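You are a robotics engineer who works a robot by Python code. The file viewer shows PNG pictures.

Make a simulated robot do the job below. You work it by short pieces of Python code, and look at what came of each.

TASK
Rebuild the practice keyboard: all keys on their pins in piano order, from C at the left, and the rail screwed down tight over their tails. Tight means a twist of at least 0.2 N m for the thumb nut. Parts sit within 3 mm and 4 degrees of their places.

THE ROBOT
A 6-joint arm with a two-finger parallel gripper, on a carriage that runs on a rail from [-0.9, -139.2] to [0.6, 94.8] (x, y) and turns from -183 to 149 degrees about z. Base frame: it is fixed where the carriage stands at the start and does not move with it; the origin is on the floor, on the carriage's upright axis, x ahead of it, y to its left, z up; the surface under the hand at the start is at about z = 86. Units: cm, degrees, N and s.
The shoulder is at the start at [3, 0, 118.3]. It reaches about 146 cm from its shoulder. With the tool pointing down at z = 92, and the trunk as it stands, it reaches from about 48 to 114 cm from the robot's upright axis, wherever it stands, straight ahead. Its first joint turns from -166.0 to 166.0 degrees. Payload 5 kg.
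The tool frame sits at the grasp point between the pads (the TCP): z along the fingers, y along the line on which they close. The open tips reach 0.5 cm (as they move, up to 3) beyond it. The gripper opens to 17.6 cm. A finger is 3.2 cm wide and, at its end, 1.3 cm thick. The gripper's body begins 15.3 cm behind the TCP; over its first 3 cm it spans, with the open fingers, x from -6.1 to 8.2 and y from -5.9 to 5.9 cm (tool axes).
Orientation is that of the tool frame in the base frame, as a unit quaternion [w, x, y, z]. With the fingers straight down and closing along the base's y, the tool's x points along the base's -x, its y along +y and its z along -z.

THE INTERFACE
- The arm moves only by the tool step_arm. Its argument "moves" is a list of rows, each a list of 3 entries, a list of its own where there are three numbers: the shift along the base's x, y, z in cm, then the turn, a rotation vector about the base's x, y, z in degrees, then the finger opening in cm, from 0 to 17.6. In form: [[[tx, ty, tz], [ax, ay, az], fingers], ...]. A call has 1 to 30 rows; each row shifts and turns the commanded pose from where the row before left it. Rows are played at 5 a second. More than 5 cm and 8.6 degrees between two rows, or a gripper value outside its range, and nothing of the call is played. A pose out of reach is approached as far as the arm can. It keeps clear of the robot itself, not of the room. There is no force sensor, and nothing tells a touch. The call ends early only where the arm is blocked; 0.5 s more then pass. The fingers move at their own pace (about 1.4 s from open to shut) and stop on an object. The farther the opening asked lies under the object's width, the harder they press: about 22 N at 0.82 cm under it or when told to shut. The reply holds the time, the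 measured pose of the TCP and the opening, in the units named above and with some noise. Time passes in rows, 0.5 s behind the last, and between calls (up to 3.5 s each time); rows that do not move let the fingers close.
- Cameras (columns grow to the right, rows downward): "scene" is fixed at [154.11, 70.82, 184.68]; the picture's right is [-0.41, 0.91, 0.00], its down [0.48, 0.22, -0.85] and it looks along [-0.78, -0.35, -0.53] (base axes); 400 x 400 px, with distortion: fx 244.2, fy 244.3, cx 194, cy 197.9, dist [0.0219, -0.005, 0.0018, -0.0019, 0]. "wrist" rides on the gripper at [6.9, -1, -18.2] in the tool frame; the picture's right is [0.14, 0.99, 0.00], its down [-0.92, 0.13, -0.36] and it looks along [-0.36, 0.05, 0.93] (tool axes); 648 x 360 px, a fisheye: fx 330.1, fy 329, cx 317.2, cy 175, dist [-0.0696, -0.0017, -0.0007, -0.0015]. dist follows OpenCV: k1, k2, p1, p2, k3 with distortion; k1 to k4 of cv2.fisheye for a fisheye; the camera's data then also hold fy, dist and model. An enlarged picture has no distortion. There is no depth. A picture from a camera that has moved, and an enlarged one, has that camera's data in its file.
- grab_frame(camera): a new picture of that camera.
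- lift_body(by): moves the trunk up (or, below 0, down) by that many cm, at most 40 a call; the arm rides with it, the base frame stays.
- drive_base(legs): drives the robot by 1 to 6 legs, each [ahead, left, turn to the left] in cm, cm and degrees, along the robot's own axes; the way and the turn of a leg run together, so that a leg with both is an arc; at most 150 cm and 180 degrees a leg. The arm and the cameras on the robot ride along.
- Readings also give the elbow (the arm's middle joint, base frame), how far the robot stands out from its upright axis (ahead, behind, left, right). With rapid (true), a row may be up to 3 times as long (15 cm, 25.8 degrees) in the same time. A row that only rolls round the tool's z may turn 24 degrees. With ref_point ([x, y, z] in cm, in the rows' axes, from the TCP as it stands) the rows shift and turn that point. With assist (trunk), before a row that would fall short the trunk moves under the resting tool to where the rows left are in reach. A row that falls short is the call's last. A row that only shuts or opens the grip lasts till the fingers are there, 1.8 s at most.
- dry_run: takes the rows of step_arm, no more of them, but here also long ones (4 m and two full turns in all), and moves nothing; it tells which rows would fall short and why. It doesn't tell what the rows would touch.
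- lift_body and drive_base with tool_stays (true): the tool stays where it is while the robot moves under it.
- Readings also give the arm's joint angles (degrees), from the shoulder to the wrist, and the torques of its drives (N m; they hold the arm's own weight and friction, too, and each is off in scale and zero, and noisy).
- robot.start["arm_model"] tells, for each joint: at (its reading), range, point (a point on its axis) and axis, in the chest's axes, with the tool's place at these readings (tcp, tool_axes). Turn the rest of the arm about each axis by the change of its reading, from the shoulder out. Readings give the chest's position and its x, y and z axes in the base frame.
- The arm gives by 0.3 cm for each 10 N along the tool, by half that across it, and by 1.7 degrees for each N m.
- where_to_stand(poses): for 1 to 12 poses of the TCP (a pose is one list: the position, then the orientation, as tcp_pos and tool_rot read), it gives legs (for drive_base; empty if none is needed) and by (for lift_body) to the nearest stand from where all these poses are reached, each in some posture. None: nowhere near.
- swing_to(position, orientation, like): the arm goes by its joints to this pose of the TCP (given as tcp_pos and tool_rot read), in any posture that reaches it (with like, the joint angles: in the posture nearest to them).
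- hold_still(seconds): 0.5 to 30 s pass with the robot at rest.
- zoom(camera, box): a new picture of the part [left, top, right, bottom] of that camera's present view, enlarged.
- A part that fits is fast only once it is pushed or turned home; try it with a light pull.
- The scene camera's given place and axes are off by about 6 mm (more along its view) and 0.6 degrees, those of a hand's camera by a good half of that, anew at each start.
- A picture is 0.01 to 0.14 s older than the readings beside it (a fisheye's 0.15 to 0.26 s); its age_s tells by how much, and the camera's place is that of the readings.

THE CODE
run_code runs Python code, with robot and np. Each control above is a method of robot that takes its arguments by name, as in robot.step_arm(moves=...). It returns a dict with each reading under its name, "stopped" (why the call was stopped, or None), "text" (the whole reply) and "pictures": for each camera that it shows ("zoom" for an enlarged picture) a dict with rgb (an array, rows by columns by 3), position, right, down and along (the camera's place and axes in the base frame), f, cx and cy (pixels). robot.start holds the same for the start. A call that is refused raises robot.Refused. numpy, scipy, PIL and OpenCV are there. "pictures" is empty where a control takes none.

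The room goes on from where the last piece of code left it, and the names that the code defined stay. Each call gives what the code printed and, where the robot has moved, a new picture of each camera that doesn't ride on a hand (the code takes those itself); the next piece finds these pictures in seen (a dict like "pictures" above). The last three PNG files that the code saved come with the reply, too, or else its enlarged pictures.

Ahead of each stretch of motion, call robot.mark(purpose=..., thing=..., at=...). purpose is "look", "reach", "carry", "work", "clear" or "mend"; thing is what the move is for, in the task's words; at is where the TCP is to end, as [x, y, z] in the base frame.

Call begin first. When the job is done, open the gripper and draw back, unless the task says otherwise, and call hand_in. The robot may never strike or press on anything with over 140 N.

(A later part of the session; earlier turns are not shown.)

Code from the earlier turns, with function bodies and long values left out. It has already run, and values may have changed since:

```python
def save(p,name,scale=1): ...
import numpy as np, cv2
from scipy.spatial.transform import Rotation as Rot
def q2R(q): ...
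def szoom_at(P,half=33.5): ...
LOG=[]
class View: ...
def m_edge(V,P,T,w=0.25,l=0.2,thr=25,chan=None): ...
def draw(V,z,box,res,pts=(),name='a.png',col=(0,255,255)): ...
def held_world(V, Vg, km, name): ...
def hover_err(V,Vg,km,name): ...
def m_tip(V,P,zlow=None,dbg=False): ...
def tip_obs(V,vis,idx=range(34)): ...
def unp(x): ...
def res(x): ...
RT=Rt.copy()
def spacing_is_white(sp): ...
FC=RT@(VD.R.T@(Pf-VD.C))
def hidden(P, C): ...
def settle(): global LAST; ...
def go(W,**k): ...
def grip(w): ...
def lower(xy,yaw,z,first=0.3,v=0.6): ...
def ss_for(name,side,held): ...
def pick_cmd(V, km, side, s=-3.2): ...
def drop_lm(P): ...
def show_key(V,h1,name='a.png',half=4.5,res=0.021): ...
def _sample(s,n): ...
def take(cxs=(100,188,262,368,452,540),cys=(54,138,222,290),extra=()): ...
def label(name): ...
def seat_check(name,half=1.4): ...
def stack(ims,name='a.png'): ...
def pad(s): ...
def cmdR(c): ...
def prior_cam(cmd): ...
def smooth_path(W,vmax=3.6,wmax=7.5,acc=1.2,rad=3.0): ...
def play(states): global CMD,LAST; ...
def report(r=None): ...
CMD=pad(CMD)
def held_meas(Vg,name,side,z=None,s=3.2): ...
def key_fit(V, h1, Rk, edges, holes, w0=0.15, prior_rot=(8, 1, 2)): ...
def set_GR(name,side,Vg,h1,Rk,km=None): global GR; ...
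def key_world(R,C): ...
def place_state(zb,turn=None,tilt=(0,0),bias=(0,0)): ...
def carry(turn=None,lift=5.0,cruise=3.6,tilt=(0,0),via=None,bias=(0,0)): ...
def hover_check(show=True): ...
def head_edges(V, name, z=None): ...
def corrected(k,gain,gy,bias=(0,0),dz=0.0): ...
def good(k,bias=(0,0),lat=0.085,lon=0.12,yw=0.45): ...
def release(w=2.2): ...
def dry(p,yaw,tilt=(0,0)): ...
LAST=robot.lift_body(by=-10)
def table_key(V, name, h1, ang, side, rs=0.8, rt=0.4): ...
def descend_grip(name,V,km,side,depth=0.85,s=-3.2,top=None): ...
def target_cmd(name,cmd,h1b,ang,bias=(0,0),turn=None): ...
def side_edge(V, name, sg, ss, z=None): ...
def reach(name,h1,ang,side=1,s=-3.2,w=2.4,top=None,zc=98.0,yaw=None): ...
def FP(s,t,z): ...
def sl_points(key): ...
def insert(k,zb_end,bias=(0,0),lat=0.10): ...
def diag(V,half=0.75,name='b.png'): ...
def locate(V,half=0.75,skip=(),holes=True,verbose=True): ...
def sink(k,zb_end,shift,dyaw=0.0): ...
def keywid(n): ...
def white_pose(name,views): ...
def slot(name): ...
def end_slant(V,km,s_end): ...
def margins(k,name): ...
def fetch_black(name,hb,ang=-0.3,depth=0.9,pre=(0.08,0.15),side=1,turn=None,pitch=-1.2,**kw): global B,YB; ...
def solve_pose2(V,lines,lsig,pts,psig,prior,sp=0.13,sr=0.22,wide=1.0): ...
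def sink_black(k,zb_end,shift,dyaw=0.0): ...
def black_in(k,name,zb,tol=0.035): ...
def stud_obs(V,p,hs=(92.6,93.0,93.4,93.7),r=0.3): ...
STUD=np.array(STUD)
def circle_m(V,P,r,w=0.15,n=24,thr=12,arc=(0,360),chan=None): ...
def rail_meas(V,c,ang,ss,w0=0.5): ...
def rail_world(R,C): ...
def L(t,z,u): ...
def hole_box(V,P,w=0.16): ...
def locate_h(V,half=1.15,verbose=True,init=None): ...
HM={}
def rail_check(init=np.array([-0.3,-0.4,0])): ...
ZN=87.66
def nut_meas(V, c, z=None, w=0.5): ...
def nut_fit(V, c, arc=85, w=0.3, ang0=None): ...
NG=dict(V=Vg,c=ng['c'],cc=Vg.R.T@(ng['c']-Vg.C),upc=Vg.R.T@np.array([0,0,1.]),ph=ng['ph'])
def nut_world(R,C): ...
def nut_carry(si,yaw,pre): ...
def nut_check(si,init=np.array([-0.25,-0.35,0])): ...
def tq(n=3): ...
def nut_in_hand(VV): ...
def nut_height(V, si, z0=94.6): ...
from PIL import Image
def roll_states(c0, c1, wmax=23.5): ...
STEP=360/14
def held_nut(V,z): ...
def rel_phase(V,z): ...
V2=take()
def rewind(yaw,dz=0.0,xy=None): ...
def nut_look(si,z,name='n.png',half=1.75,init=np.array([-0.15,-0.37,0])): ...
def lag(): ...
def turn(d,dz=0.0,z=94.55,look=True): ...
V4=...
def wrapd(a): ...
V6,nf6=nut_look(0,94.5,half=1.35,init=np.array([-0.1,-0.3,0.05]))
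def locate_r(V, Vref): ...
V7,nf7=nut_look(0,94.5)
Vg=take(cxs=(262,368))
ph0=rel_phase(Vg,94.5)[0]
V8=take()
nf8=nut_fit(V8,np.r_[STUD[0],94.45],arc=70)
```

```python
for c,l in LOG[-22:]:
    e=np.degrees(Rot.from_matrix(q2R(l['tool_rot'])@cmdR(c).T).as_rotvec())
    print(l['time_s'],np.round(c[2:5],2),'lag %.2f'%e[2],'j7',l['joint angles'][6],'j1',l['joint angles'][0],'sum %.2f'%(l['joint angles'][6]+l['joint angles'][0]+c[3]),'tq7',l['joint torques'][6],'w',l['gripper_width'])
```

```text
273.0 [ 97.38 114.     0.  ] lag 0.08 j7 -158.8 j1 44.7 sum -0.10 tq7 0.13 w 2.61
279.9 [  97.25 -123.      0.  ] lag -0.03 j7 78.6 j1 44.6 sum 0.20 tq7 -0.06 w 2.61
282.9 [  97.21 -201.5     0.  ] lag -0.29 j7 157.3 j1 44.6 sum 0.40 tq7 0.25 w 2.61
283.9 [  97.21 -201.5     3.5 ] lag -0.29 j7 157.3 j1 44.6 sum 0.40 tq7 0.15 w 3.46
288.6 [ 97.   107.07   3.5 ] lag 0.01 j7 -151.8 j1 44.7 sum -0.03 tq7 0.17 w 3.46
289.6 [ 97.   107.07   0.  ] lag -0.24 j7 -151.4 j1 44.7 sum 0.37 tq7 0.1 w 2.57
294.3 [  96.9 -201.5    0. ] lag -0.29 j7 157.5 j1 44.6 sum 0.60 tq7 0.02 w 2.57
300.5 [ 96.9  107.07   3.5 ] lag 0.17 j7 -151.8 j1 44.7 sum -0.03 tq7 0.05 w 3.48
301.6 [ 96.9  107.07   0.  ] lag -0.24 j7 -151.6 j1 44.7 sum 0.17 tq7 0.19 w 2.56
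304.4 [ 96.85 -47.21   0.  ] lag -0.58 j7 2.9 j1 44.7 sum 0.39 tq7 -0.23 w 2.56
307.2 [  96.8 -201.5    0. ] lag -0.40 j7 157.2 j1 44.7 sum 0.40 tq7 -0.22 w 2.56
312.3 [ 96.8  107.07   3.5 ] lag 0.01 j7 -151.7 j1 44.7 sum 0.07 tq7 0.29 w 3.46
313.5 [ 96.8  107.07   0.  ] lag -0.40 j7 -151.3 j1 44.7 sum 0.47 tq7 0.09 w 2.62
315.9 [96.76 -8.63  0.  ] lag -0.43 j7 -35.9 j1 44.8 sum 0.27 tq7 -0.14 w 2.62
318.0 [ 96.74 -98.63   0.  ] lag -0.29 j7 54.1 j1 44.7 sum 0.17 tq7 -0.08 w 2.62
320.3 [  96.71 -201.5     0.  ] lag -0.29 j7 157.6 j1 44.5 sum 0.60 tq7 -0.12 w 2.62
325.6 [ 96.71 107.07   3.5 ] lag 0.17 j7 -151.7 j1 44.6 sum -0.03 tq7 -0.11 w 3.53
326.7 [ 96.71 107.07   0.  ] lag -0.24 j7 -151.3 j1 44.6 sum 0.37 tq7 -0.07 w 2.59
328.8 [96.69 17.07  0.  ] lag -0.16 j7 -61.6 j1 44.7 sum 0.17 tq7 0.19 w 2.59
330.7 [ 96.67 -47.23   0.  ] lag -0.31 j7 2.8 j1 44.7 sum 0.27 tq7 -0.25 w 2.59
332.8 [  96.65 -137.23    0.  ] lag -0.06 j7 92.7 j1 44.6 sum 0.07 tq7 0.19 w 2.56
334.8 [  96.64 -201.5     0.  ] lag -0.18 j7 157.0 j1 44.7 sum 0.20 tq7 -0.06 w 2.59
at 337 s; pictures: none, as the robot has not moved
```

```python
def twist(steps):
    S=[];c=CMD.copy()
    for s in steps: c=c.copy(); c[3]+=s; S.append(c)
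    r=play(S); out=[(r['time_s'],r['joint torques'][6],round(lag(),2),round(r['joint angles'][6]+r['joint angles'][0]+CMD[3],2))]
    for i in range(3):
        settle(); r=LAST; out.append((r['time_s'],r['joint torques'][6],round(lag(),2),round(r['joint angles'][6]+r['joint angles'][0]+CMD[3],2)))
    print('yaw %.1f w %.2f'%(CMD[3],LAST['gripper_width']),[tuple(float(v) for v in o) for o in out])
    V=take(cxs=(262,368)); ph,n=rel_phase(V,94.45); print('   phase in hand %.2f abs %.2f ap %.3f inl %.2f'%(ph,n['ph'],n['ap'],n['inl'])); return ph,V
o=CMD.copy(); o[4]=3.5; c1=o.copy(); c1[3]=-201.5+13.6+STEP; c2=c1.copy(); c2[4]=0
play([o]+roll_states(o,c1)+[c2]); settle(); report()
Vg=take(cxs=(262,368)); ph,n=rel_phase(Vg,94.45); print('phase',ph,n)
ph,Vt=twist([-4,-8,-8,-6,-2,-1,-0.7])
```

```text
t 340.8 cmd [  61.727  -57.379   96.636 -162.186    0.       0.       0.   ] tcp-cmd [-0.357 -0.421  0.194] roterr [-0.113 -0.018 -0.095] w 2.57 tq [-0.07, -58.26, -2.75, -17.39, -0.32, -0.69, 0.29] chest z 108.23
phase -0.5895954284913394 {'c': array([ 61.777, -57.364,  94.45 ]), 'ap': np.float64(1.2616014409929814), 'ph': np.float64(4.367547428651515), 'inl': np.float64(0.9736842105263158), 'n': 37}
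yaw -191.9 w 2.61 [(342.8, 0.25, 0.07, -0.09), (343.3, 0.04, 0.07, 0.01), (343.8, 0.06, 0.07, 0.01), (344.3, 0.3, -0.05, 0.01)]
   phase in hand 2.84 abs 3.81 ap 1.258 inl 1.00
at 344 s; pictures: scene, 3924_zoom.png, 3925_zoom.png, 3926_zoom.png
```

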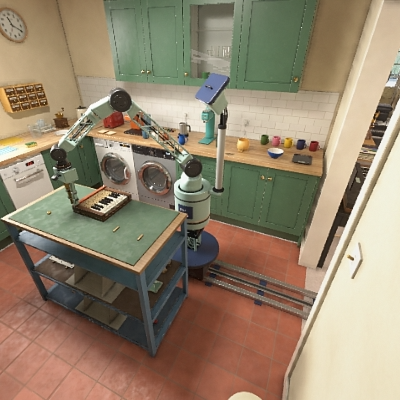

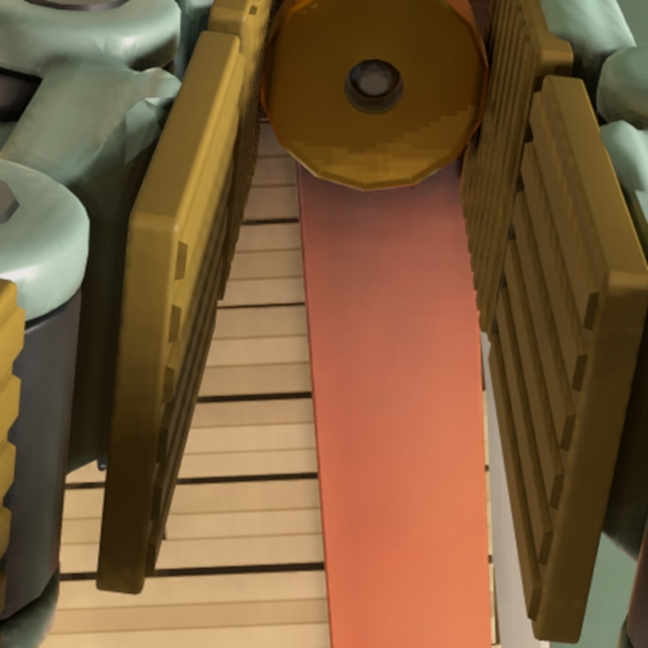

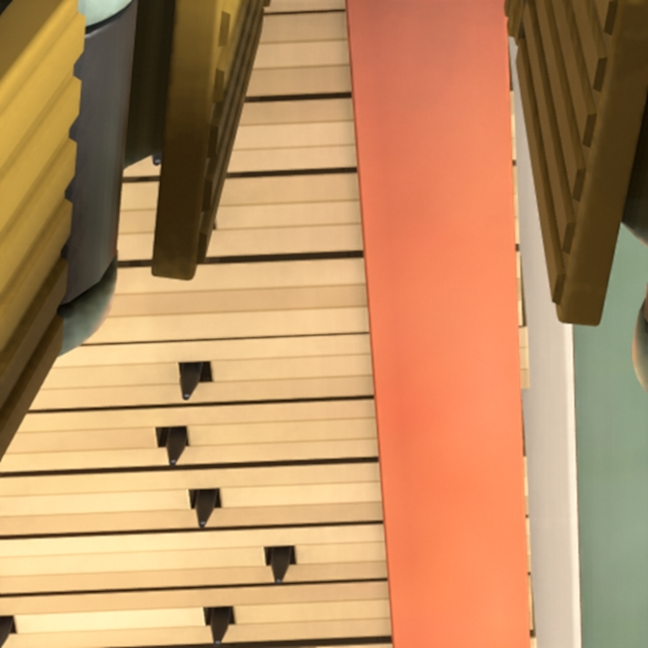

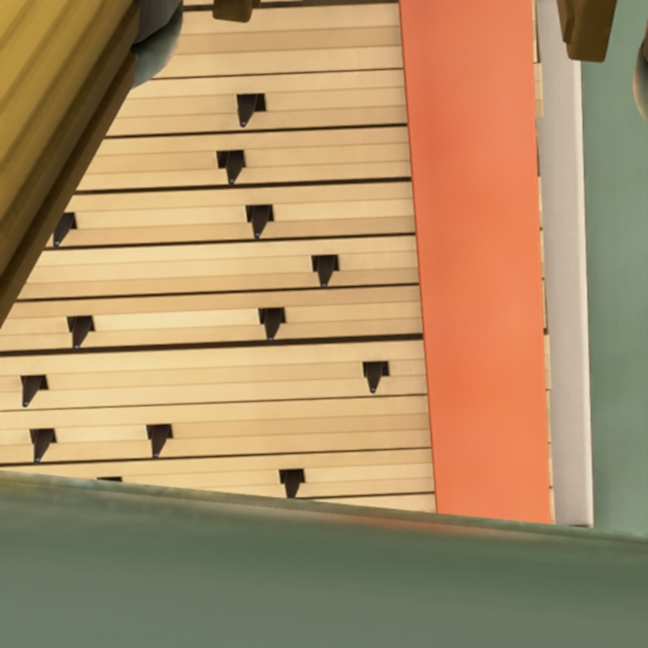

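```python
r=robot.grab_frame(camera='wrist'); print(r['text']); print(list(r))
r=robot.zoom(camera='wrist',box=[260,110,368,218]); print(r['text']); print(list(r))
```

```text
taken
['stopped', 'text', 'taken', 'pictures']
5.84 times; it has an f, cx and cy of its own
['stopped', 'text', '5.84 times; it has an f, cx and cy of its own', 'pictures']
at 344 s; pictures: 3929_zoom.png
```

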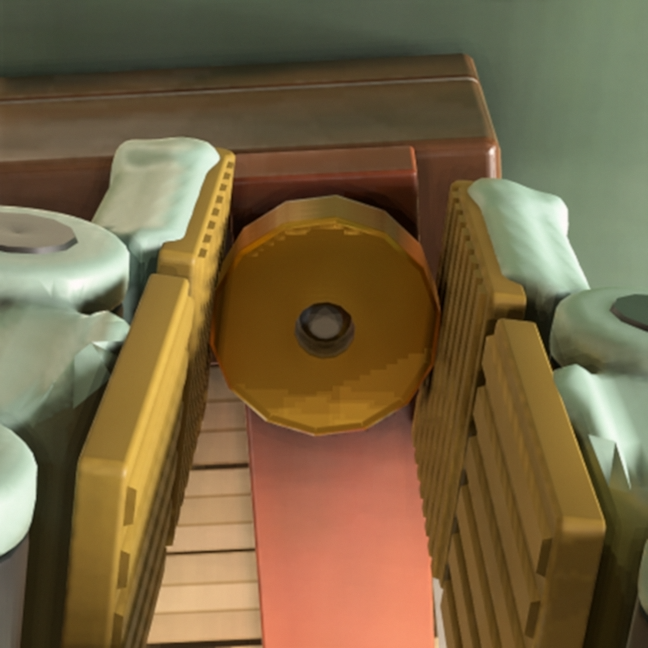

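```python
ph,Vt2=twist([-3.5,-3.5])
import glob,os
Image.fromarray(robot.zoom(camera='wrist',box=[260,110,368,218])['pictures']['zoom']['rgb']).save('n.png')
```

```text
yaw -198.9 w 2.61 [(345.5, 0.02, -0.0, 0.11), (346.0, 0.25, -0.0, 0.11), (346.5, 0.08, -0.0, 0.11), (347.0, 0.11, -0.0, 0.11)]
   phase in hand 9.47 abs 3.44 ap 1.263 inl 1.00
at 347 s; pictures: scene, n.png
```

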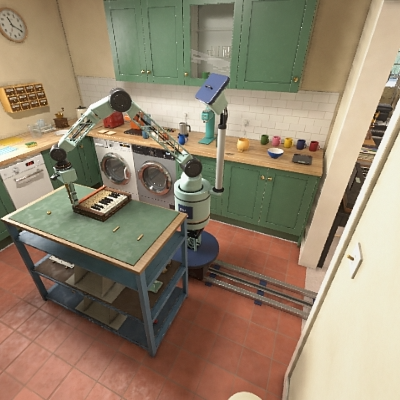

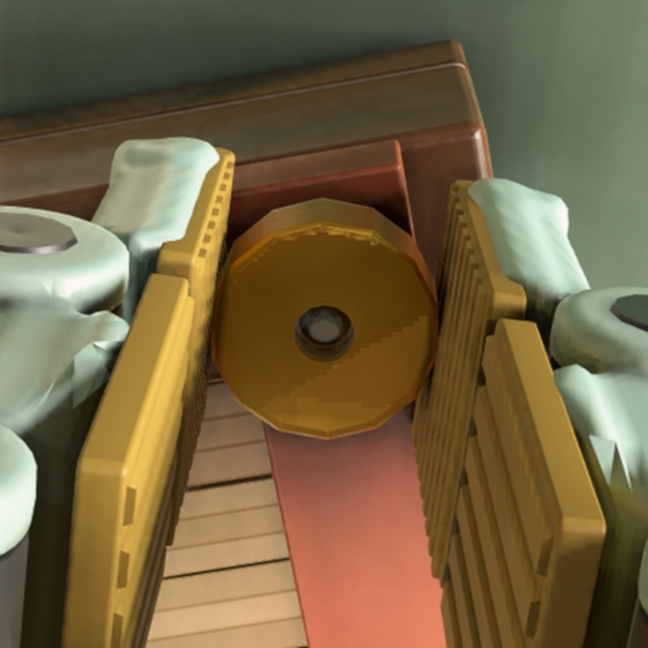

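```python
V9=take()
for nm,Vx in (('V2 free',V2),('V4 free',V4),('V6 free',V6),('V8 slipped',V8),('Vg regrip',Vg),('Vt',Vt),('Vt2',Vt2),('V9',V9)):
    W_=View(Vx.pics,Vx.cmd); print(nm,np.round(Vx.cmd[3],1),end=' ')
    try:
        locate_r(W_,V6); n=nut_fit(W_,np.r_[STUD[0],94.45],arc=55); print('     nut phase %.2f'%n['ph'],np.round(n['c'][:2]-STUD[0],3))
    except Exception as e: print(e)
```

```text
V2 free -201.5 locate_r 20 15 res 0.30 inl 1.00 off [-0.074 -0.262  0.045] [-0.18   0.578 -0.145]
     nut phase 16.31 [-0.063  0.05 ]
V4 free -201.5 locate_r 19 14 res 0.33 inl 1.00 off [-0.179 -0.262  0.092] [-0.219  0.181 -0.212]
     nut phase 15.86 [-0.026  0.053]
V6 free -201.5 locate_r 18 15 res 0.27 inl 1.00 off [-0.088 -0.207  0.095] [-0.388  0.432 -0.198]
     nut phase 16.25 [0.002 0.03 ]
V8 slipped -201.5 locate_r 18 14 res 0.29 inl 1.00 off [-0.211 -0.212  0.095] [-0.341  0.236 -0.289]
     nut phase 4.28 [0.028 0.033]
Vg regrip -162.2 locate_r 2 8 res 0.67 inl 1.00 off [-0.268 -0.197 -0.184] [-0.346  0.32  -0.26 ]
     nut phase 3.91 [-0.013  0.094]
Vt -191.9 locate_r 13 6 res 0.29 inl 1.00 off [-0.185 -0.267 -0.112] [-0.075  0.366  0.111]
     nut phase 3.81 [0.001 0.034]
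Vt2 -198.9 locate_r 18 6 res 0.33 inl 1.00 off [-0.118 -0.26  -0.124] [-0.055  0.434  0.123]
     nut phase 3.69 [0.006 0.054]
V9 -198.9 locate_r 18 16 res 0.30 inl 1.00 off [-0.128 -0.291 -0.049] [-0.083  0.35   0.046]
     nut phase 3.50 [0.006 0.027]
at 347 s; pictures: 3977_zoom.png, 3978_zoom.png, 3979_zoom.png
```

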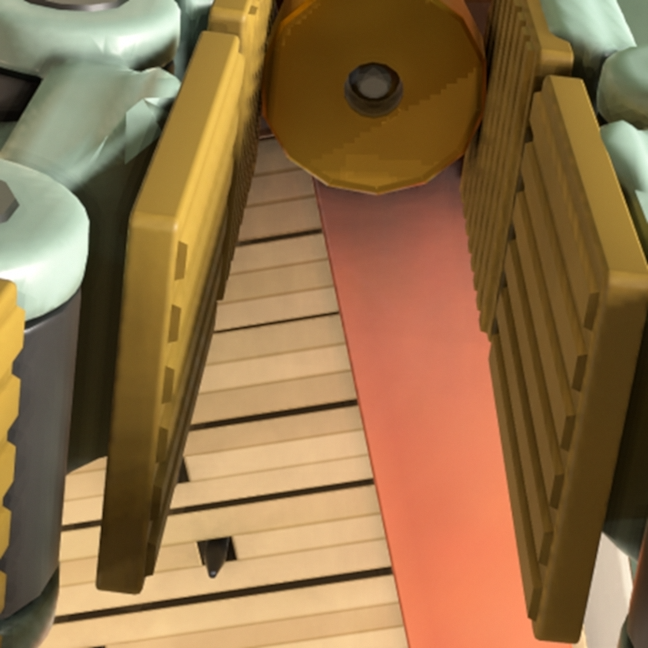

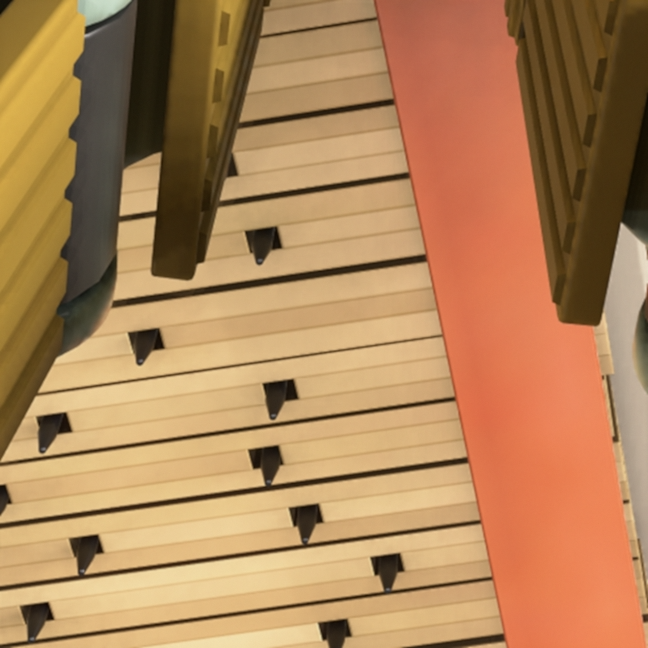

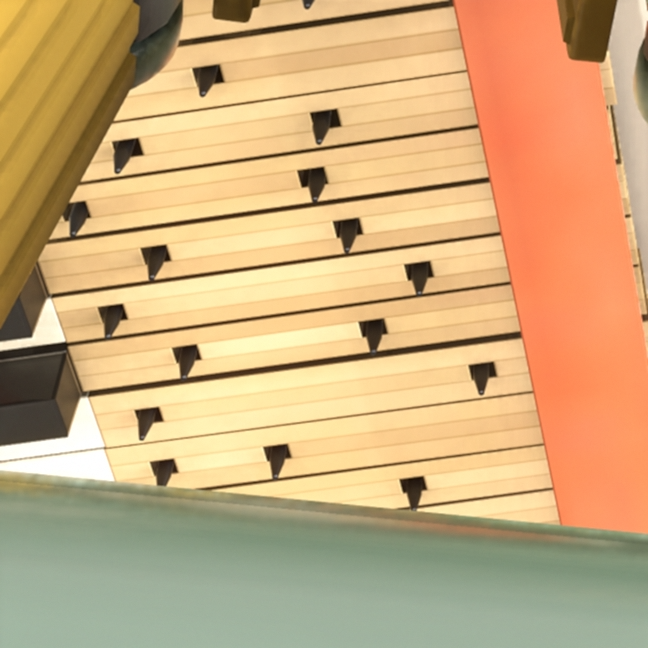

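```python
o=CMD.copy(); o[4]=3.5; c1=o.copy(); c1[3]=CMD[3]+9.47+4*STEP; c2=c1.copy(); c2[4]=0
S=[o]+roll_states(o,c1)+[c2]; c=c2.copy()
for s in (-12,-23.8,-23.8,-23.8,-23.8,-8): c=c.copy(); c[3]+=s; S.append(c)
r=play(S); print(r['joint torques'],lag()); settle(); report()
V10=take(); locate_r(V10,V6); n=nut_fit(V10,np.r_[STUD[0],94.45],arc=55); print('nut phase %.2f'%n['ph'],np.round(n['c'][:2]-STUD[0],3),nut_height(V10,0,94.45))
draw(V10,94.45,(59,64,-60.2,-55.2),0.008,[np.r_[STUD[0],94.45]],'n.png')
```

```text
[0.72, -56.01, -0.33, -19.34, -0.84, -1.18, 0.12] -0.14229662019725134
t 352.9 cmd [  61.727  -57.379   96.636 -201.759    0.       0.       0.   ] tcp-cmd [-0.307 -0.411  0.454] roterr [-0.294  0.29  -0.142] w 2.61 tq [0.71, -58.88, 0.31, -18.41, -0.56, -1.26, 0.08] chest z 108.24
locate_r 11 16 res 0.34 inl 1.00 off [-0.201 -0.241  0.243] [-0.27   0.347 -0.077]
nut phase 3.32 [-0.001  0.003] (np.float64(94.51883546159195), np.float64(0.0063461927608326404), np.float64(0.33391404689543236), np.float64(0.972972972972973))
at 353 s; pictures: scene, n.png
```

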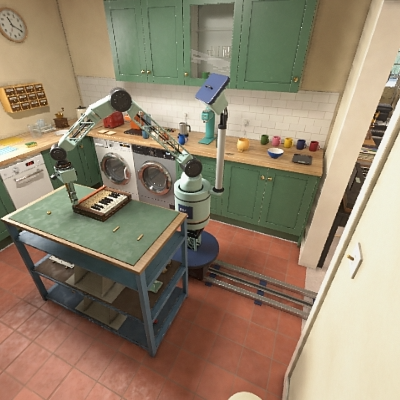

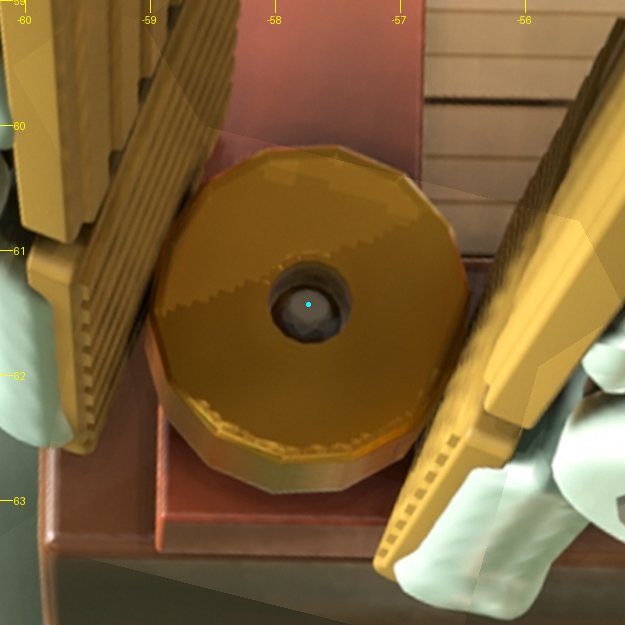

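```python
robot.mark(purpose='clear',thing='thumb nut',at=[61.7,-57.4,99.6])
o=CMD.copy(); o[4]=3.8; play([o])
robot.mark(purpose='reach',thing='thumb nut',at=[70.8,-73.0,90.2])
go([[61.73,-57.38,99.8,-187,3.8],[69.8,-71.3,98.5,-78,3.8],[70.8,-73.0,92.8,-52,3.8]],vmax=3.8,wmax=8.2,acc=1.3,rad=3.0)
Vn=take(cxs=(188,262,368,452))
fc=Vn.C+Vn.R@RT.T@FC; print('finger centre',fc)
c0=np.r_[fc[:2],ZN]
draw(Vn,ZN,(c0[0]-3,c0[0]+3,c0[1]-3,c0[1]+3),0.01,[c0],'n.png')
nn=nut_fit(Vn,c0,arc=80,w=0.5); print(nn)
```

```text
t 358.5 cmd [ 70.8 -73.   92.8 -52.    3.8   0.    0. ] tcp-cmd [-0.39 -0.44  0.04] roterr [ 0.    0.   -0.72] w 3.78 tq [0.21, -73.97, -2.41, -19.41, -0.45, -0.21, 0.15] chest z 108.24
finger centre [ 70.789 -72.996  90.345]
{'c': array([ 70.85 , -72.899,  87.66 ]), 'ap': np.float64(1.2005932677026023), 'ph': np.float64(22.985663890193663), 'inl': np.float64(0.8909090909090909), 'n': 54}
at 359 s; pictures: scene, n.png
```

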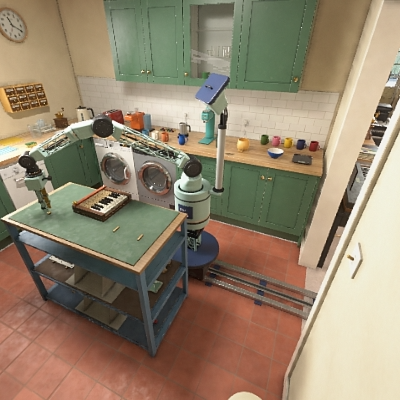

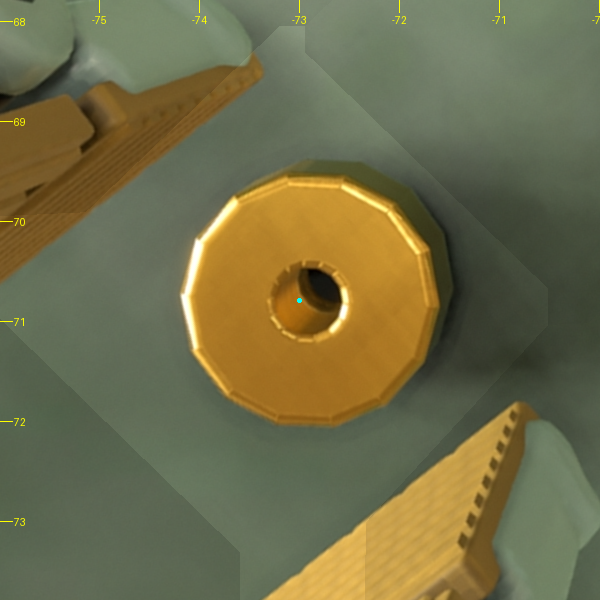

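```python
go([[70.81,-72.9,90.19,-41.0,3.8]],vmax=2.0,wmax=7.0,acc=0.9)
grip(0)
Vg=take(cxs=(262,368)); fc=Vg.C+Vg.R@RT.T@FC; print(fc); fc[2]=ZN
ng=nut_fit(Vg,fc,arc=55); print(ng, 'rel', wrapd(ng['ph']-CMD[3]-90))
hb=circle_m(Vg,fc,0.36,w=0.2,n=36,thr=14); print(hb)
draw(Vg,ZN,(fc[0]-2.5,fc[0]+2.5,fc[1]-2.5,fc[1]+2.5),0.008,[fc,ng['c']],'n.png')
print('first nut record',NG['cc'],NG['upc'], 'now',Vg.R.T@(ng['c']-Vg.C))
```

```text
t 360.5 cmd [ 70.81 -72.9   90.19 -41.     3.8    0.     0.  ] tcp-cmd [-0.21 -0.44  0.22] roterr [-0.255 -0.027 -0.581] w 3.78 tq [0.1, -72.88, -0.69, -19.25, -0.25, -0.07, 0.23] chest z 108.23
t 361.7 cmd [ 70.81 -72.9   90.19 -41.     0.     0.     0.  ] tcp-cmd [-0.21 -0.45  0.21] roterr [-0.255 -0.027 -0.581] w 2.61 tq [-1.02, -74.8, -0.44, -19.58, -0.33, 0.02, 0.05] chest z 108.23
[ 70.798 -72.898  87.735]
{'c': array([ 70.78 , -72.868,  87.66 ]), 'ap': np.float64(1.258527673411992), 'ph': np.float64(23.48295385252497), 'inl': np.float64(1.0), 'n': 37} rel 0.197239566810687
(array([ 70.813, -72.905,  87.66 ]), np.float64(0.3497343549398636), np.float64(0.7333333333333333), 29)
first nut record [-0.225 -0.712 21.816] [ 0.001  0.361 -0.933] now [-0.208 -0.853 21.761]
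at 362 s; pictures: scene, n.png
```

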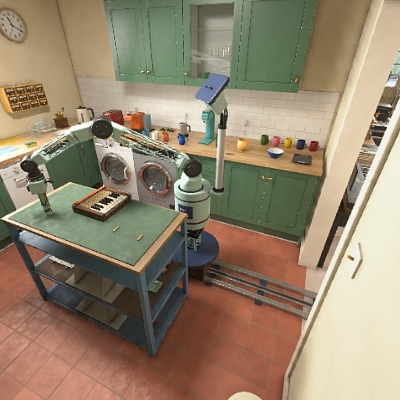

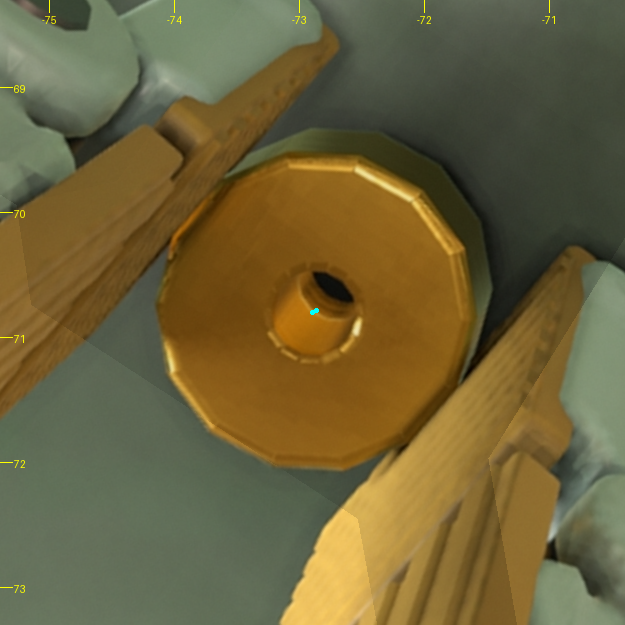

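```python
cc_=(ng['c']+hb[0])/2
NG1=NG
NG=dict(V=Vg,c=cc_,cc=Vg.R.T@(cc_-Vg.C),upc=Vg.R.T@np.array([0,0,1.]),ph=ng['ph'])
nut_carry(1,100.0,np.array([0.25,0.35]))
w=nut_check(1)
print(nut_in_hand(w['VV']))
x,y=STUD[1]
draw(w['V'],92.93,(x-4,x+8,y-4,y+10),0.018,[np.r_[STUD[1],92.93]]+list(HM.values()),'n.png')
save(szoom_at([x,y,95],16),'s.png',2)
```

```text
t 367.1 cmd [ 35.103 -56.908  98.78  100.      0.      0.      0.   ] tcp-cmd [-0.403 -0.482  0.16 ] roterr [ 0.323  0.028 -0.022] w 2.61 tq [1.23, -44.66, -0.46, -15.66, -0.1, -0.08, -0.06] chest z 108.23
locate_h 27 19 14 res 0.31 inl 0.99 off [-0.308 -0.652 -0.029] [ 0.386 -0.024 -0.092] sd [0.005 0.014 0.024]
nut err [-0.037 -0.15 ] bottom z 94.77 tilt [-0.025 -0.386]
{'c': array([ 70.786, -72.891,  87.66 ]), 'ap': np.float64(1.23888156107707), 'ph': np.float64(24.398842905883534), 'inl': np.float64(1.0), 'n': 37}
at 367 s; pictures: scene, n.png, s.png
```

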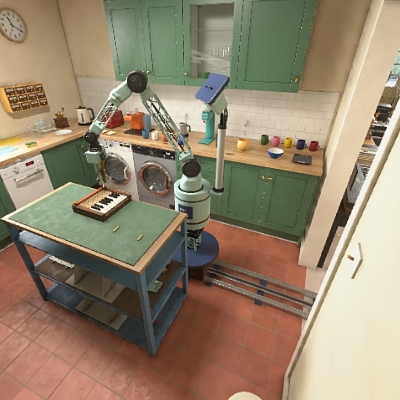

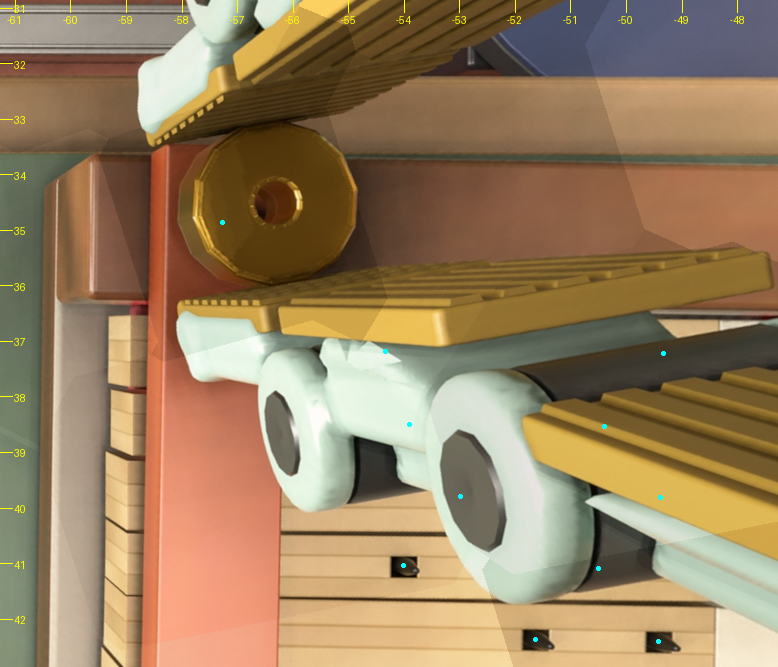

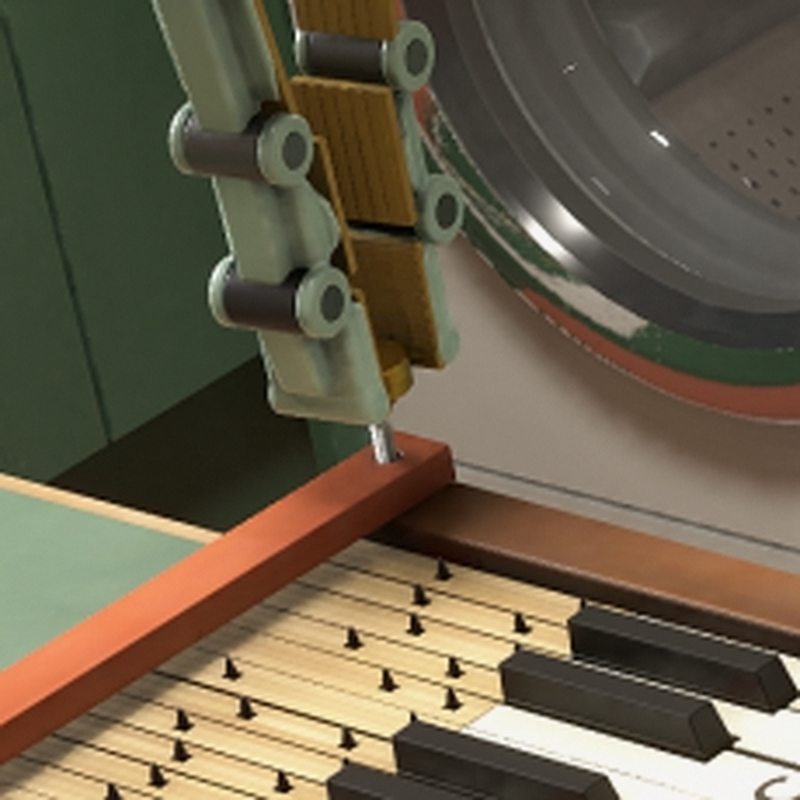

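```python
c=CMD.copy(); c[:2]-=w['e']; S=[]
for z in (98.65,98.4,98.1,97.85): c=c.copy(); c[2]=z; S.append(c)
play(S); settle(); report()
w=nut_check(1,init=np.array([-0.3,-0.6,0]))
print(nut_in_hand(w['VV']))
draw(w['V'],w['top'][2],(x-2.5,x+2.5,y-2.5,y+2.5),0.008,[np.r_[STUD[1],w['top'][2]]],'n.png')
save(szoom_at([x,y,95],16),'s.png',2)
```

```text
t 368.6 cmd [ 35.141 -56.757  97.85  100.      0.      0.      0.   ] tcp-cmd [-0.311 -0.463  0.07 ] roterr [ 0.161  0.014 -0.022] w 2.61 tq [-0.69, -45.03, -0.98, -13.75, -0.35, 0.29, -0.1] chest z 108.23
locate_h 27 19 14 res 0.33 inl 0.99 off [-0.327 -0.65  -0.022] [ 0.358 -0.05  -0.131] sd [0.005 0.013 0.023]
nut err [-0.005 -0.007] bottom z 93.84 tilt [-0.051 -0.357]
{'c': array([ 70.785, -72.887,  87.66 ]), 'ap': np.float64(1.2430738196745137), 'ph': np.float64(24.31195502059412), 'inl': np.float64(1.0), 'n': 37}
at 369 s; pictures: scene, n.png, s.png
```

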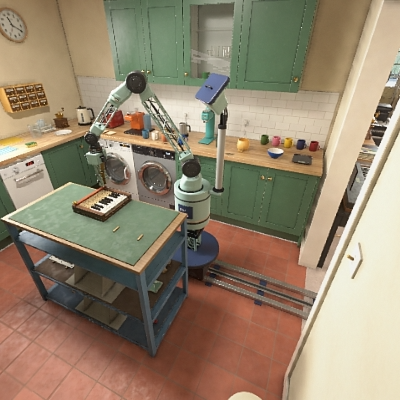

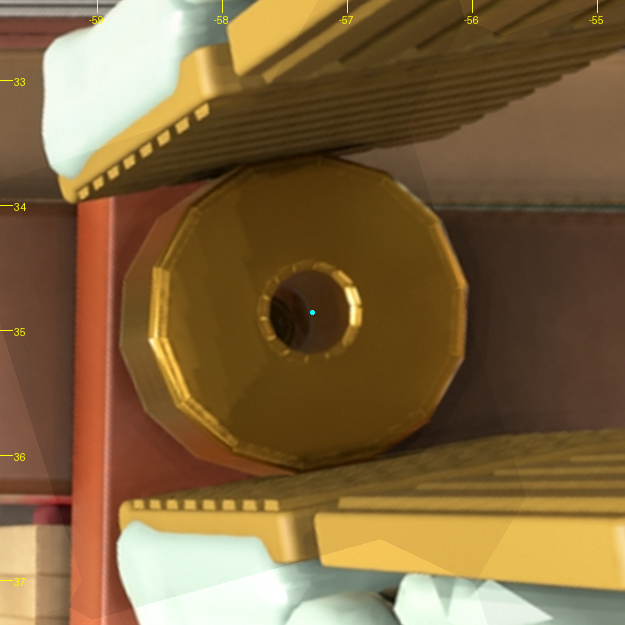

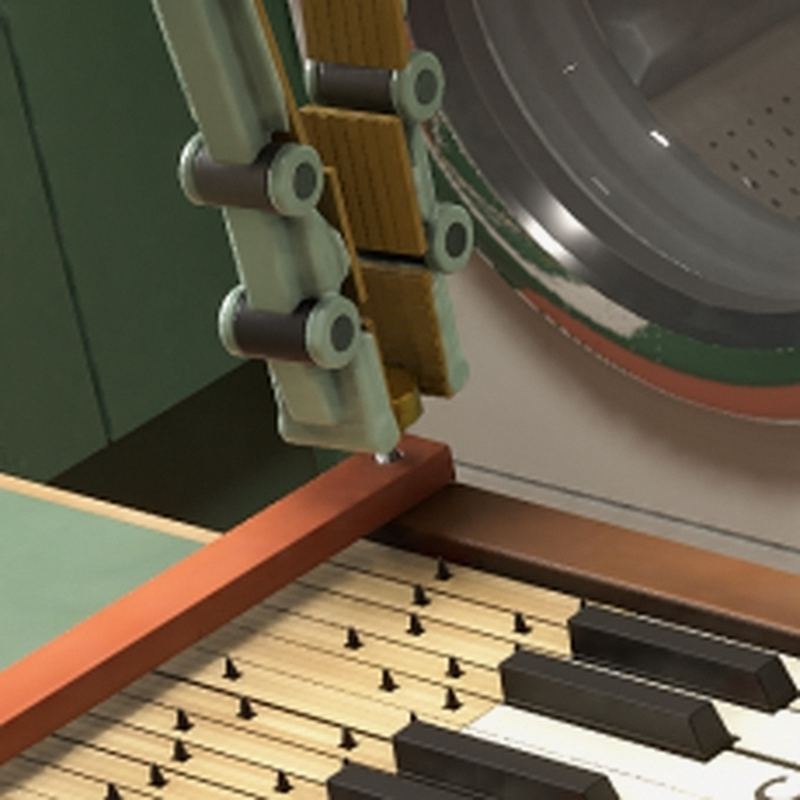

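```python
c=CMD.copy(); S=[]
for z in (97.6,97.4,97.3): c=c.copy(); c[2]=z; S.append(c)
play(S); settle(); report()
w=nut_check(1,init=np.array([-0.3,-0.6,0])); nh=nut_in_hand(w['VV']); print(nh)
Vs0=w['V']
if np.linalg.norm(w['e'])<0.08 and w['bot'][2]<93.5 and np.linalg.norm(nh['c'][:2]-ng['c'][:2])<0.08:
    robot.mark(purpose='work',thing='thumb nut',at=[float(CMD[0]),float(CMD[1]),96.7])
    Vg=take(cxs=(262,368)); ph0=rel_phase(Vg,94.85)[0]; print('phase',ph0)
    ph,Vt=turn(-320,-0.12,z=94.75)
    Vs1=take(); locate_h(Vs1,1.35,init=np.array([-0.3,-0.45,0.0])); print(nut_height(Vs1,1,94.75))
    draw(Vs1,94.75,(x-2.5,x+2.5,y-2.5,y+2.5),0.008,[np.r_[STUD[1],94.75]],'n.png')
    save(szoom_at([x,y,95],16),'s.png',2)
```

```text
t 369.8 cmd [ 35.141 -56.757  97.3   100.      0.      0.      0.   ] tcp-cmd [-0.271 -0.523  0.17 ] roterr [ 0.323  0.028 -0.183] w 2.61 tq [-0.8, -45.06, -1.84, -14.63, -0.32, -0.3, 0.07] chest z 108.24
locate_h 27 18 14 res 0.36 inl 0.99 off [-0.313 -0.644  0.086] [ 0.362 -0.042 -0.139] sd [0.006 0.013 0.023]
nut err [0.007 0.001] bottom z 93.40 tilt [-0.042 -0.362]
{'c': array([ 70.778, -72.883,  87.66 ]), 'ap': np.float64(1.2450827273342644), 'ph': np.float64(24.770626498920343), 'inl': np.float64(1.0), 'n': 37}
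phase 1.4644384056254118
t 374.6 cmd [  35.141  -56.757   97.18  -220.       0.       0.       0.   ] tcp-cmd [-0.231 -0.503  0.28 ] roterr [ 0.078  0.215 -0.857] w 2.56 tq [-0.16, -43.28, -1.07, -13.29, -0.41, 0.15, 0.23] chest z 108.24
  phase in hand 2.82 ap 1.247 inl 1.00  lag -0.86
locate_h 33 16 5 res 0.40 inl 0.97 off [-0.193 -0.693  0.11 ] [ 0.266  0.382 -0.717] sd [0.005 0.011 0.019]
(np.float64(94.77030850869), np.float64(0.013367954317603636), np.float64(0.3337576021488595), np.float64(0.9459459459459459))
at 375 s; pictures: scene, n.png, s.png
```

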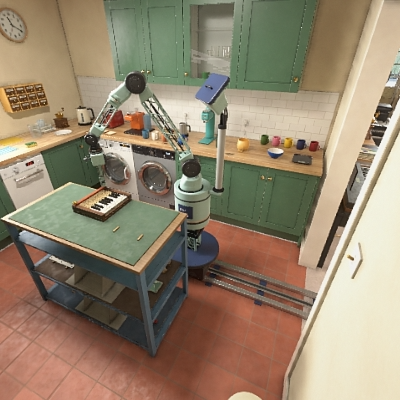

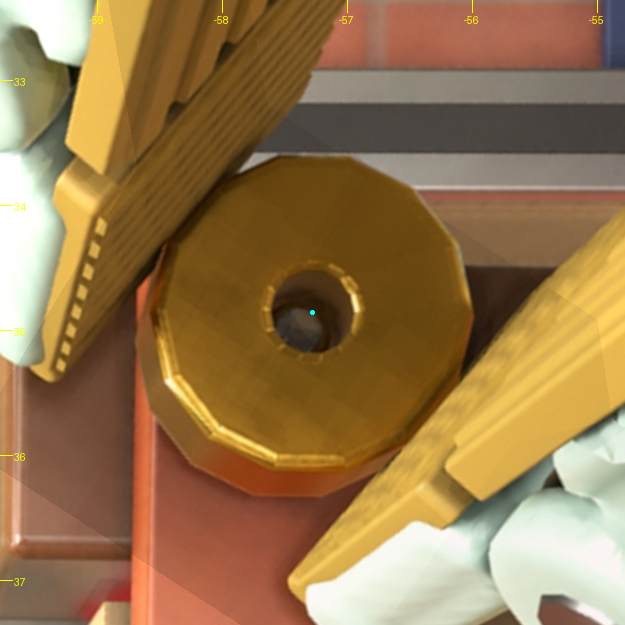

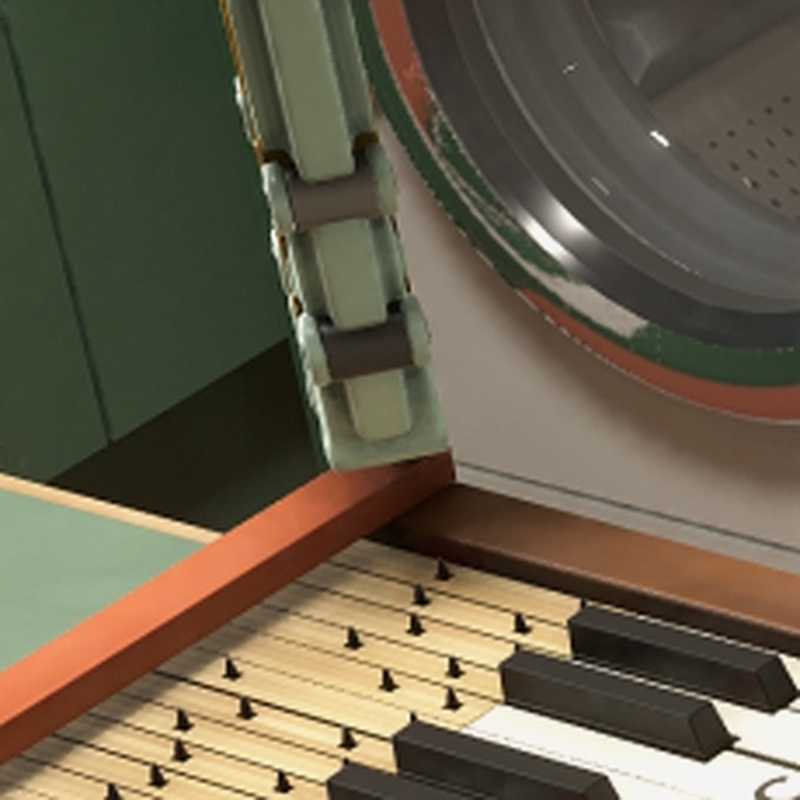

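```python
rewind(-220+12*STEP+1.5,dz=-0.2)
Vr,nfr=nut_look(1,94.75,name='r.png',init=np.array([-0.3,-0.62,0.0]))
fc=Vr.C+Vr.R@RT.T@FC; print('finger centre - stud',fc[:2]-STUD[1],fc[2])
if np.linalg.norm(fc[:2]-STUD[1])<0.13:
    grip(0)
    Vg=take(cxs=(262,368)); ph0=rel_phase(Vg,94.75)[0]; print('phase',ph0)
    ph,Vt=turn(-220-CMD[3],-0.09,z=94.66)
    Vs2=take(); locate_h(Vs2,1.35,init=np.array([-0.2,-0.65,0.1])); print(nut_height(Vs2,1,94.66))
    draw(Vs2,94.66,(x-2.5,x+2.5,y-2.5,y+2.5),0.008,[np.r_[STUD[1],94.66]],'n.png')
```

```text
t 379.7 cmd [ 35.141 -56.757  96.98   90.071   3.5     0.      0.   ] tcp-cmd [-0.321 -0.543  0.22 ] roterr [ 0.081 -0.081 -0.396] w 3.5 tq [0.5, -44.27, -0.65, -14.44, -0.33, 0.05, -0.03] chest z 108.23
locate_h 24 13 12 res 0.41 inl 1.00 off [-0.334 -0.624  0.   ] [ 0.268 -0.02  -0.184] sd [0.008 0.014 0.028]
bore height [94.775  0.002  0.333  0.865] rim height 94.722 side 0.005 phase rel 0.3 ap 1.266
finger centre - stud [-0.013 -0.016] 94.55750106282532
t 381.0 cmd [ 35.141 -56.757  96.98   90.071   0.      0.      0.   ] tcp-cmd [-0.331 -0.543  0.22 ] roterr [ 0.081 -0.081 -0.396] w 2.56 tq [-1.66, -46.64, -1.34, -15.65, 0.02, -0.04, 0.12] chest z 108.23
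phase 0.7249786356601469
t 385.6 cmd [  35.141  -56.757   96.89  -220.       0.       0.       0.   ] tcp-cmd [-0.311 -0.523  0.17 ] roterr [ 0.039  0.108 -0.24 ] w 2.56 tq [0.18, -47.25, -2.45, -14.14, -0.26, -0.13, -0.03] chest z 108.23
  phase in hand 0.88 ap 1.248 inl 1.00  lag -0.24
locate_h 33 16 3 res 0.40 inl 0.97 off [-0.228 -0.646  0.008] [ 0.283  0.213 -0.209] sd [0.005 0.01  0.02 ]
(np.float64(94.67943461914477), np.float64(0.01861856536975856), np.float64(0.33361169072344043), np.float64(0.9444444444444444))
at 386 s; pictures: scene, r.png, n.png
```

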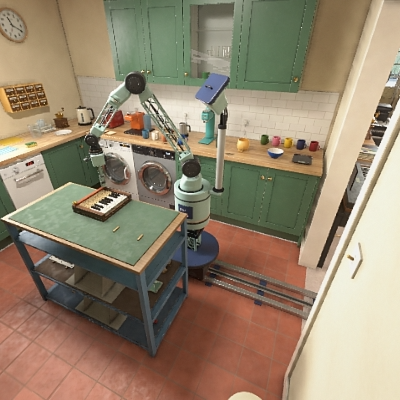

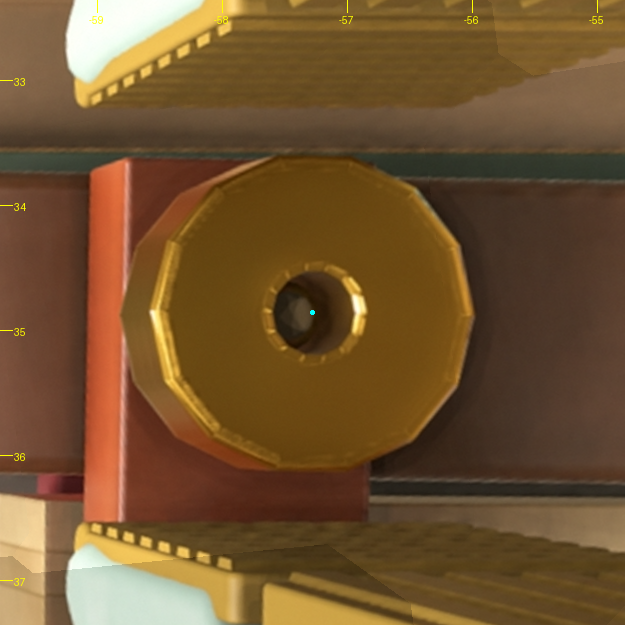

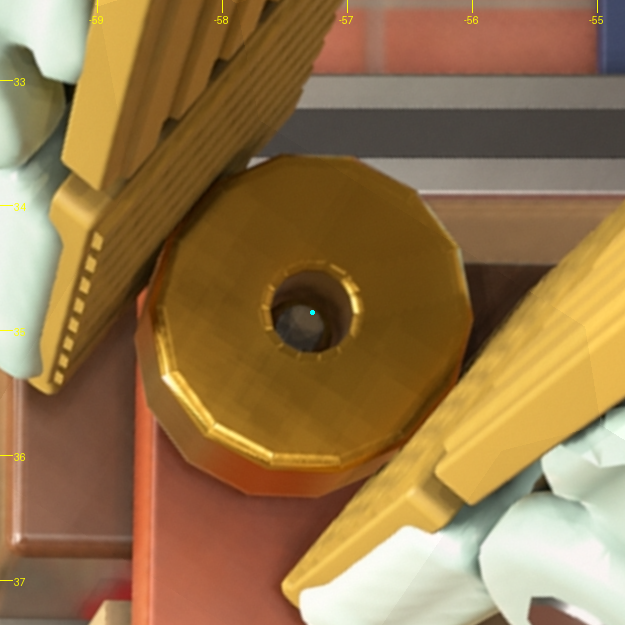

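```python
def cycle(y_start,y_end,dz):
    o=CMD.copy(); o[4]=3.5; c1=o.copy(); c1[3]=y_start; c2=c1.copy(); c2[4]=0; c3=c2.copy(); c3[3]=y_end; c3[2]+=dz
    play([o]+roll_states(o,c1)+[c2]); play(roll_states(c2,c3)); settle(); report()
def right_look(z):
    V=take(); locate_h(V,1.35,init=np.array([-0.2,-0.65,0.05])); h=nut_height(V,1,z); n=nut_fit(V,np.r_[STUD[1],z],arc=55)
    rel=wrapd(n['ph']-CMD[3]-90); print('height',np.round(h,3),'abs phase %.2f rel %.2f'%(n['ph'],rel))
    draw(V,z,(x-2.5,x+2.5,y-2.5,y+2.5),0.008,[np.r_[STUD[1],z]],'n.png'); return V,h,n,rel
for zexp in (94.59,94.51):
    cycle(-220+12*STEP+0.5,-220,-0.09)
    Vs,h,n,rel=right_look(zexp)
    if abs(rel)>2.5: print('slipped'); break
```

```text
t 396.3 cmd [  35.141  -56.757   96.8   -220.       0.       0.       0.   ] tcp-cmd [-0.241 -0.523 -0.02 ] roterr [ 0.294  0.137 -0.495] w 2.6 tq [1.31, -49.21, -0.23, -15.45, -0.11, -0.25, -0.11] chest z 108.23
locate_h 33 16 3 res 0.43 inl 0.97 off [-0.203 -0.67  -0.084] [ 0.33   0.266 -0.265] sd [0.004 0.01  0.019]
height [94.597  0.013  0.333  0.973] abs phase 23.92 rel -0.37
t 406.9 cmd [  35.141  -56.757   96.71  -220.       0.       0.       0.   ] tcp-cmd [-0.261 -0.373  0.16 ] roterr [ 0.157  0.431 -0.602] w 2.6 tq [-1.95, -45.15, -0.77, -13.86, 0.6, -0.12, -0.12] chest z 108.24
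locate_h 33 17 3 res 0.41 inl 0.97 off [-0.153 -0.677 -0.007] [ 0.274  0.503 -0.623] sd [0.004 0.01  0.019]
height [94.498  0.016  0.333  0.972] abs phase 23.33 rel -0.95
at 407 s; pictures: scene, n.png
```

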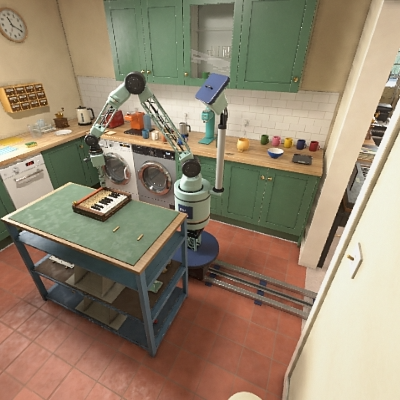

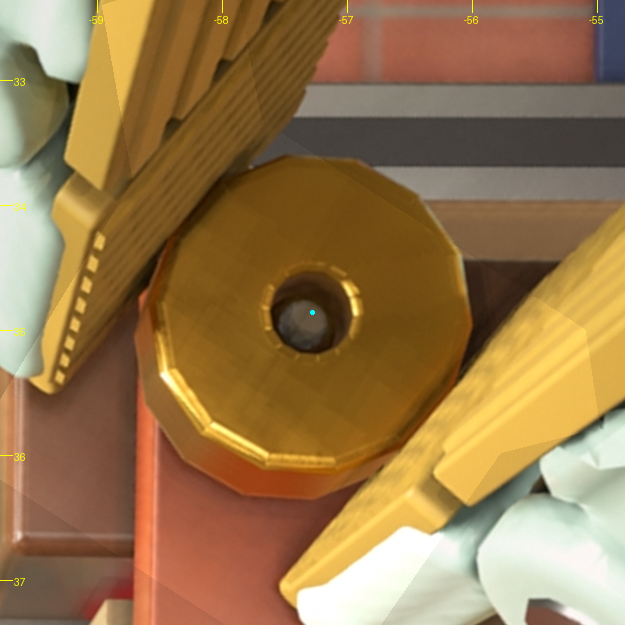

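```python
ph_before=n['ph']
cycle(-220+12*STEP-0.3,-220,-0.06)
Vs,h,n,rel=right_look(94.44)
```

```text
t 416.7 cmd [  35.141  -56.757   96.65  -220.       0.       0.       0.   ] tcp-cmd [-0.291 -0.603  0.13 ] roterr [ 0.039  0.108 -0.348] w 2.57 tq [-0.74, -46.17, -1.13, -12.21, 0.29, 0.55, 0.11] chest z 108.23
locate_h 33 14 3 res 0.38 inl 0.98 off [-0.147 -0.62  -0.06 ] [ 0.09   0.246 -0.145] sd [0.005 0.01  0.02 ]
height [94.453  0.019  0.333  0.946] abs phase 18.86 rel -5.42
at 417 s; pictures: scene, n.png
```

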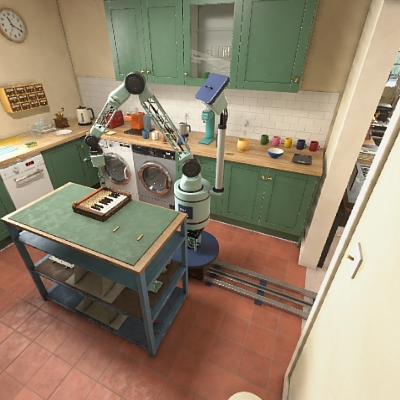

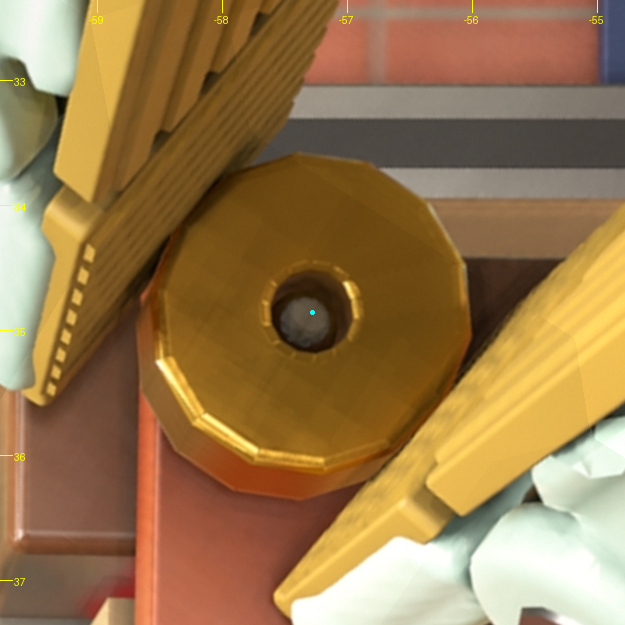

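```python
ph_before=n['ph']
o=CMD.copy(); o[4]=3.5; c1=o.copy(); c1[3]=CMD[3]+rel+4*STEP; c2=c1.copy(); c2[4]=0
S=[o]+roll_states(o,c1)+[c2]; c=c2.copy()
for s in (-12,-23.8,-23.8,-23.8,-8): c=c.copy(); c[3]+=s; S.append(c)
r=play(S); print(r['joint torques'],lag()); settle(); report()
Vs,h,n,rel=right_look(94.44); print('nut moved by',wrapd(n['ph']-ph_before))
```

```text
[-2.17, -47.09, -1.59, -14.92, 0.26, -0.15, 0.15] -0.585727703825858
t 422.2 cmd [  35.141  -56.757   96.65  -213.965    0.       0.       0.   ] tcp-cmd [-0.301 -0.583  0.1  ] roterr [-0.152  0.286 -0.586] w 2.57 tq [-0.95, -46.95, -2.41, -14.25, -0.06, 0.23, 0.17] chest z 108.23
locate_h 32 14 0 res 0.42 inl 0.97 off [-0.134 -0.625 -0.11 ] [ 0.086  0.363 -0.374] sd [0.005 0.01  0.021]
height [94.47   0.017  0.335  0.892] abs phase 18.04 rel -12.28
nut moved by -0.8188239255400234
at 422 s; pictures: scene, n.png
```

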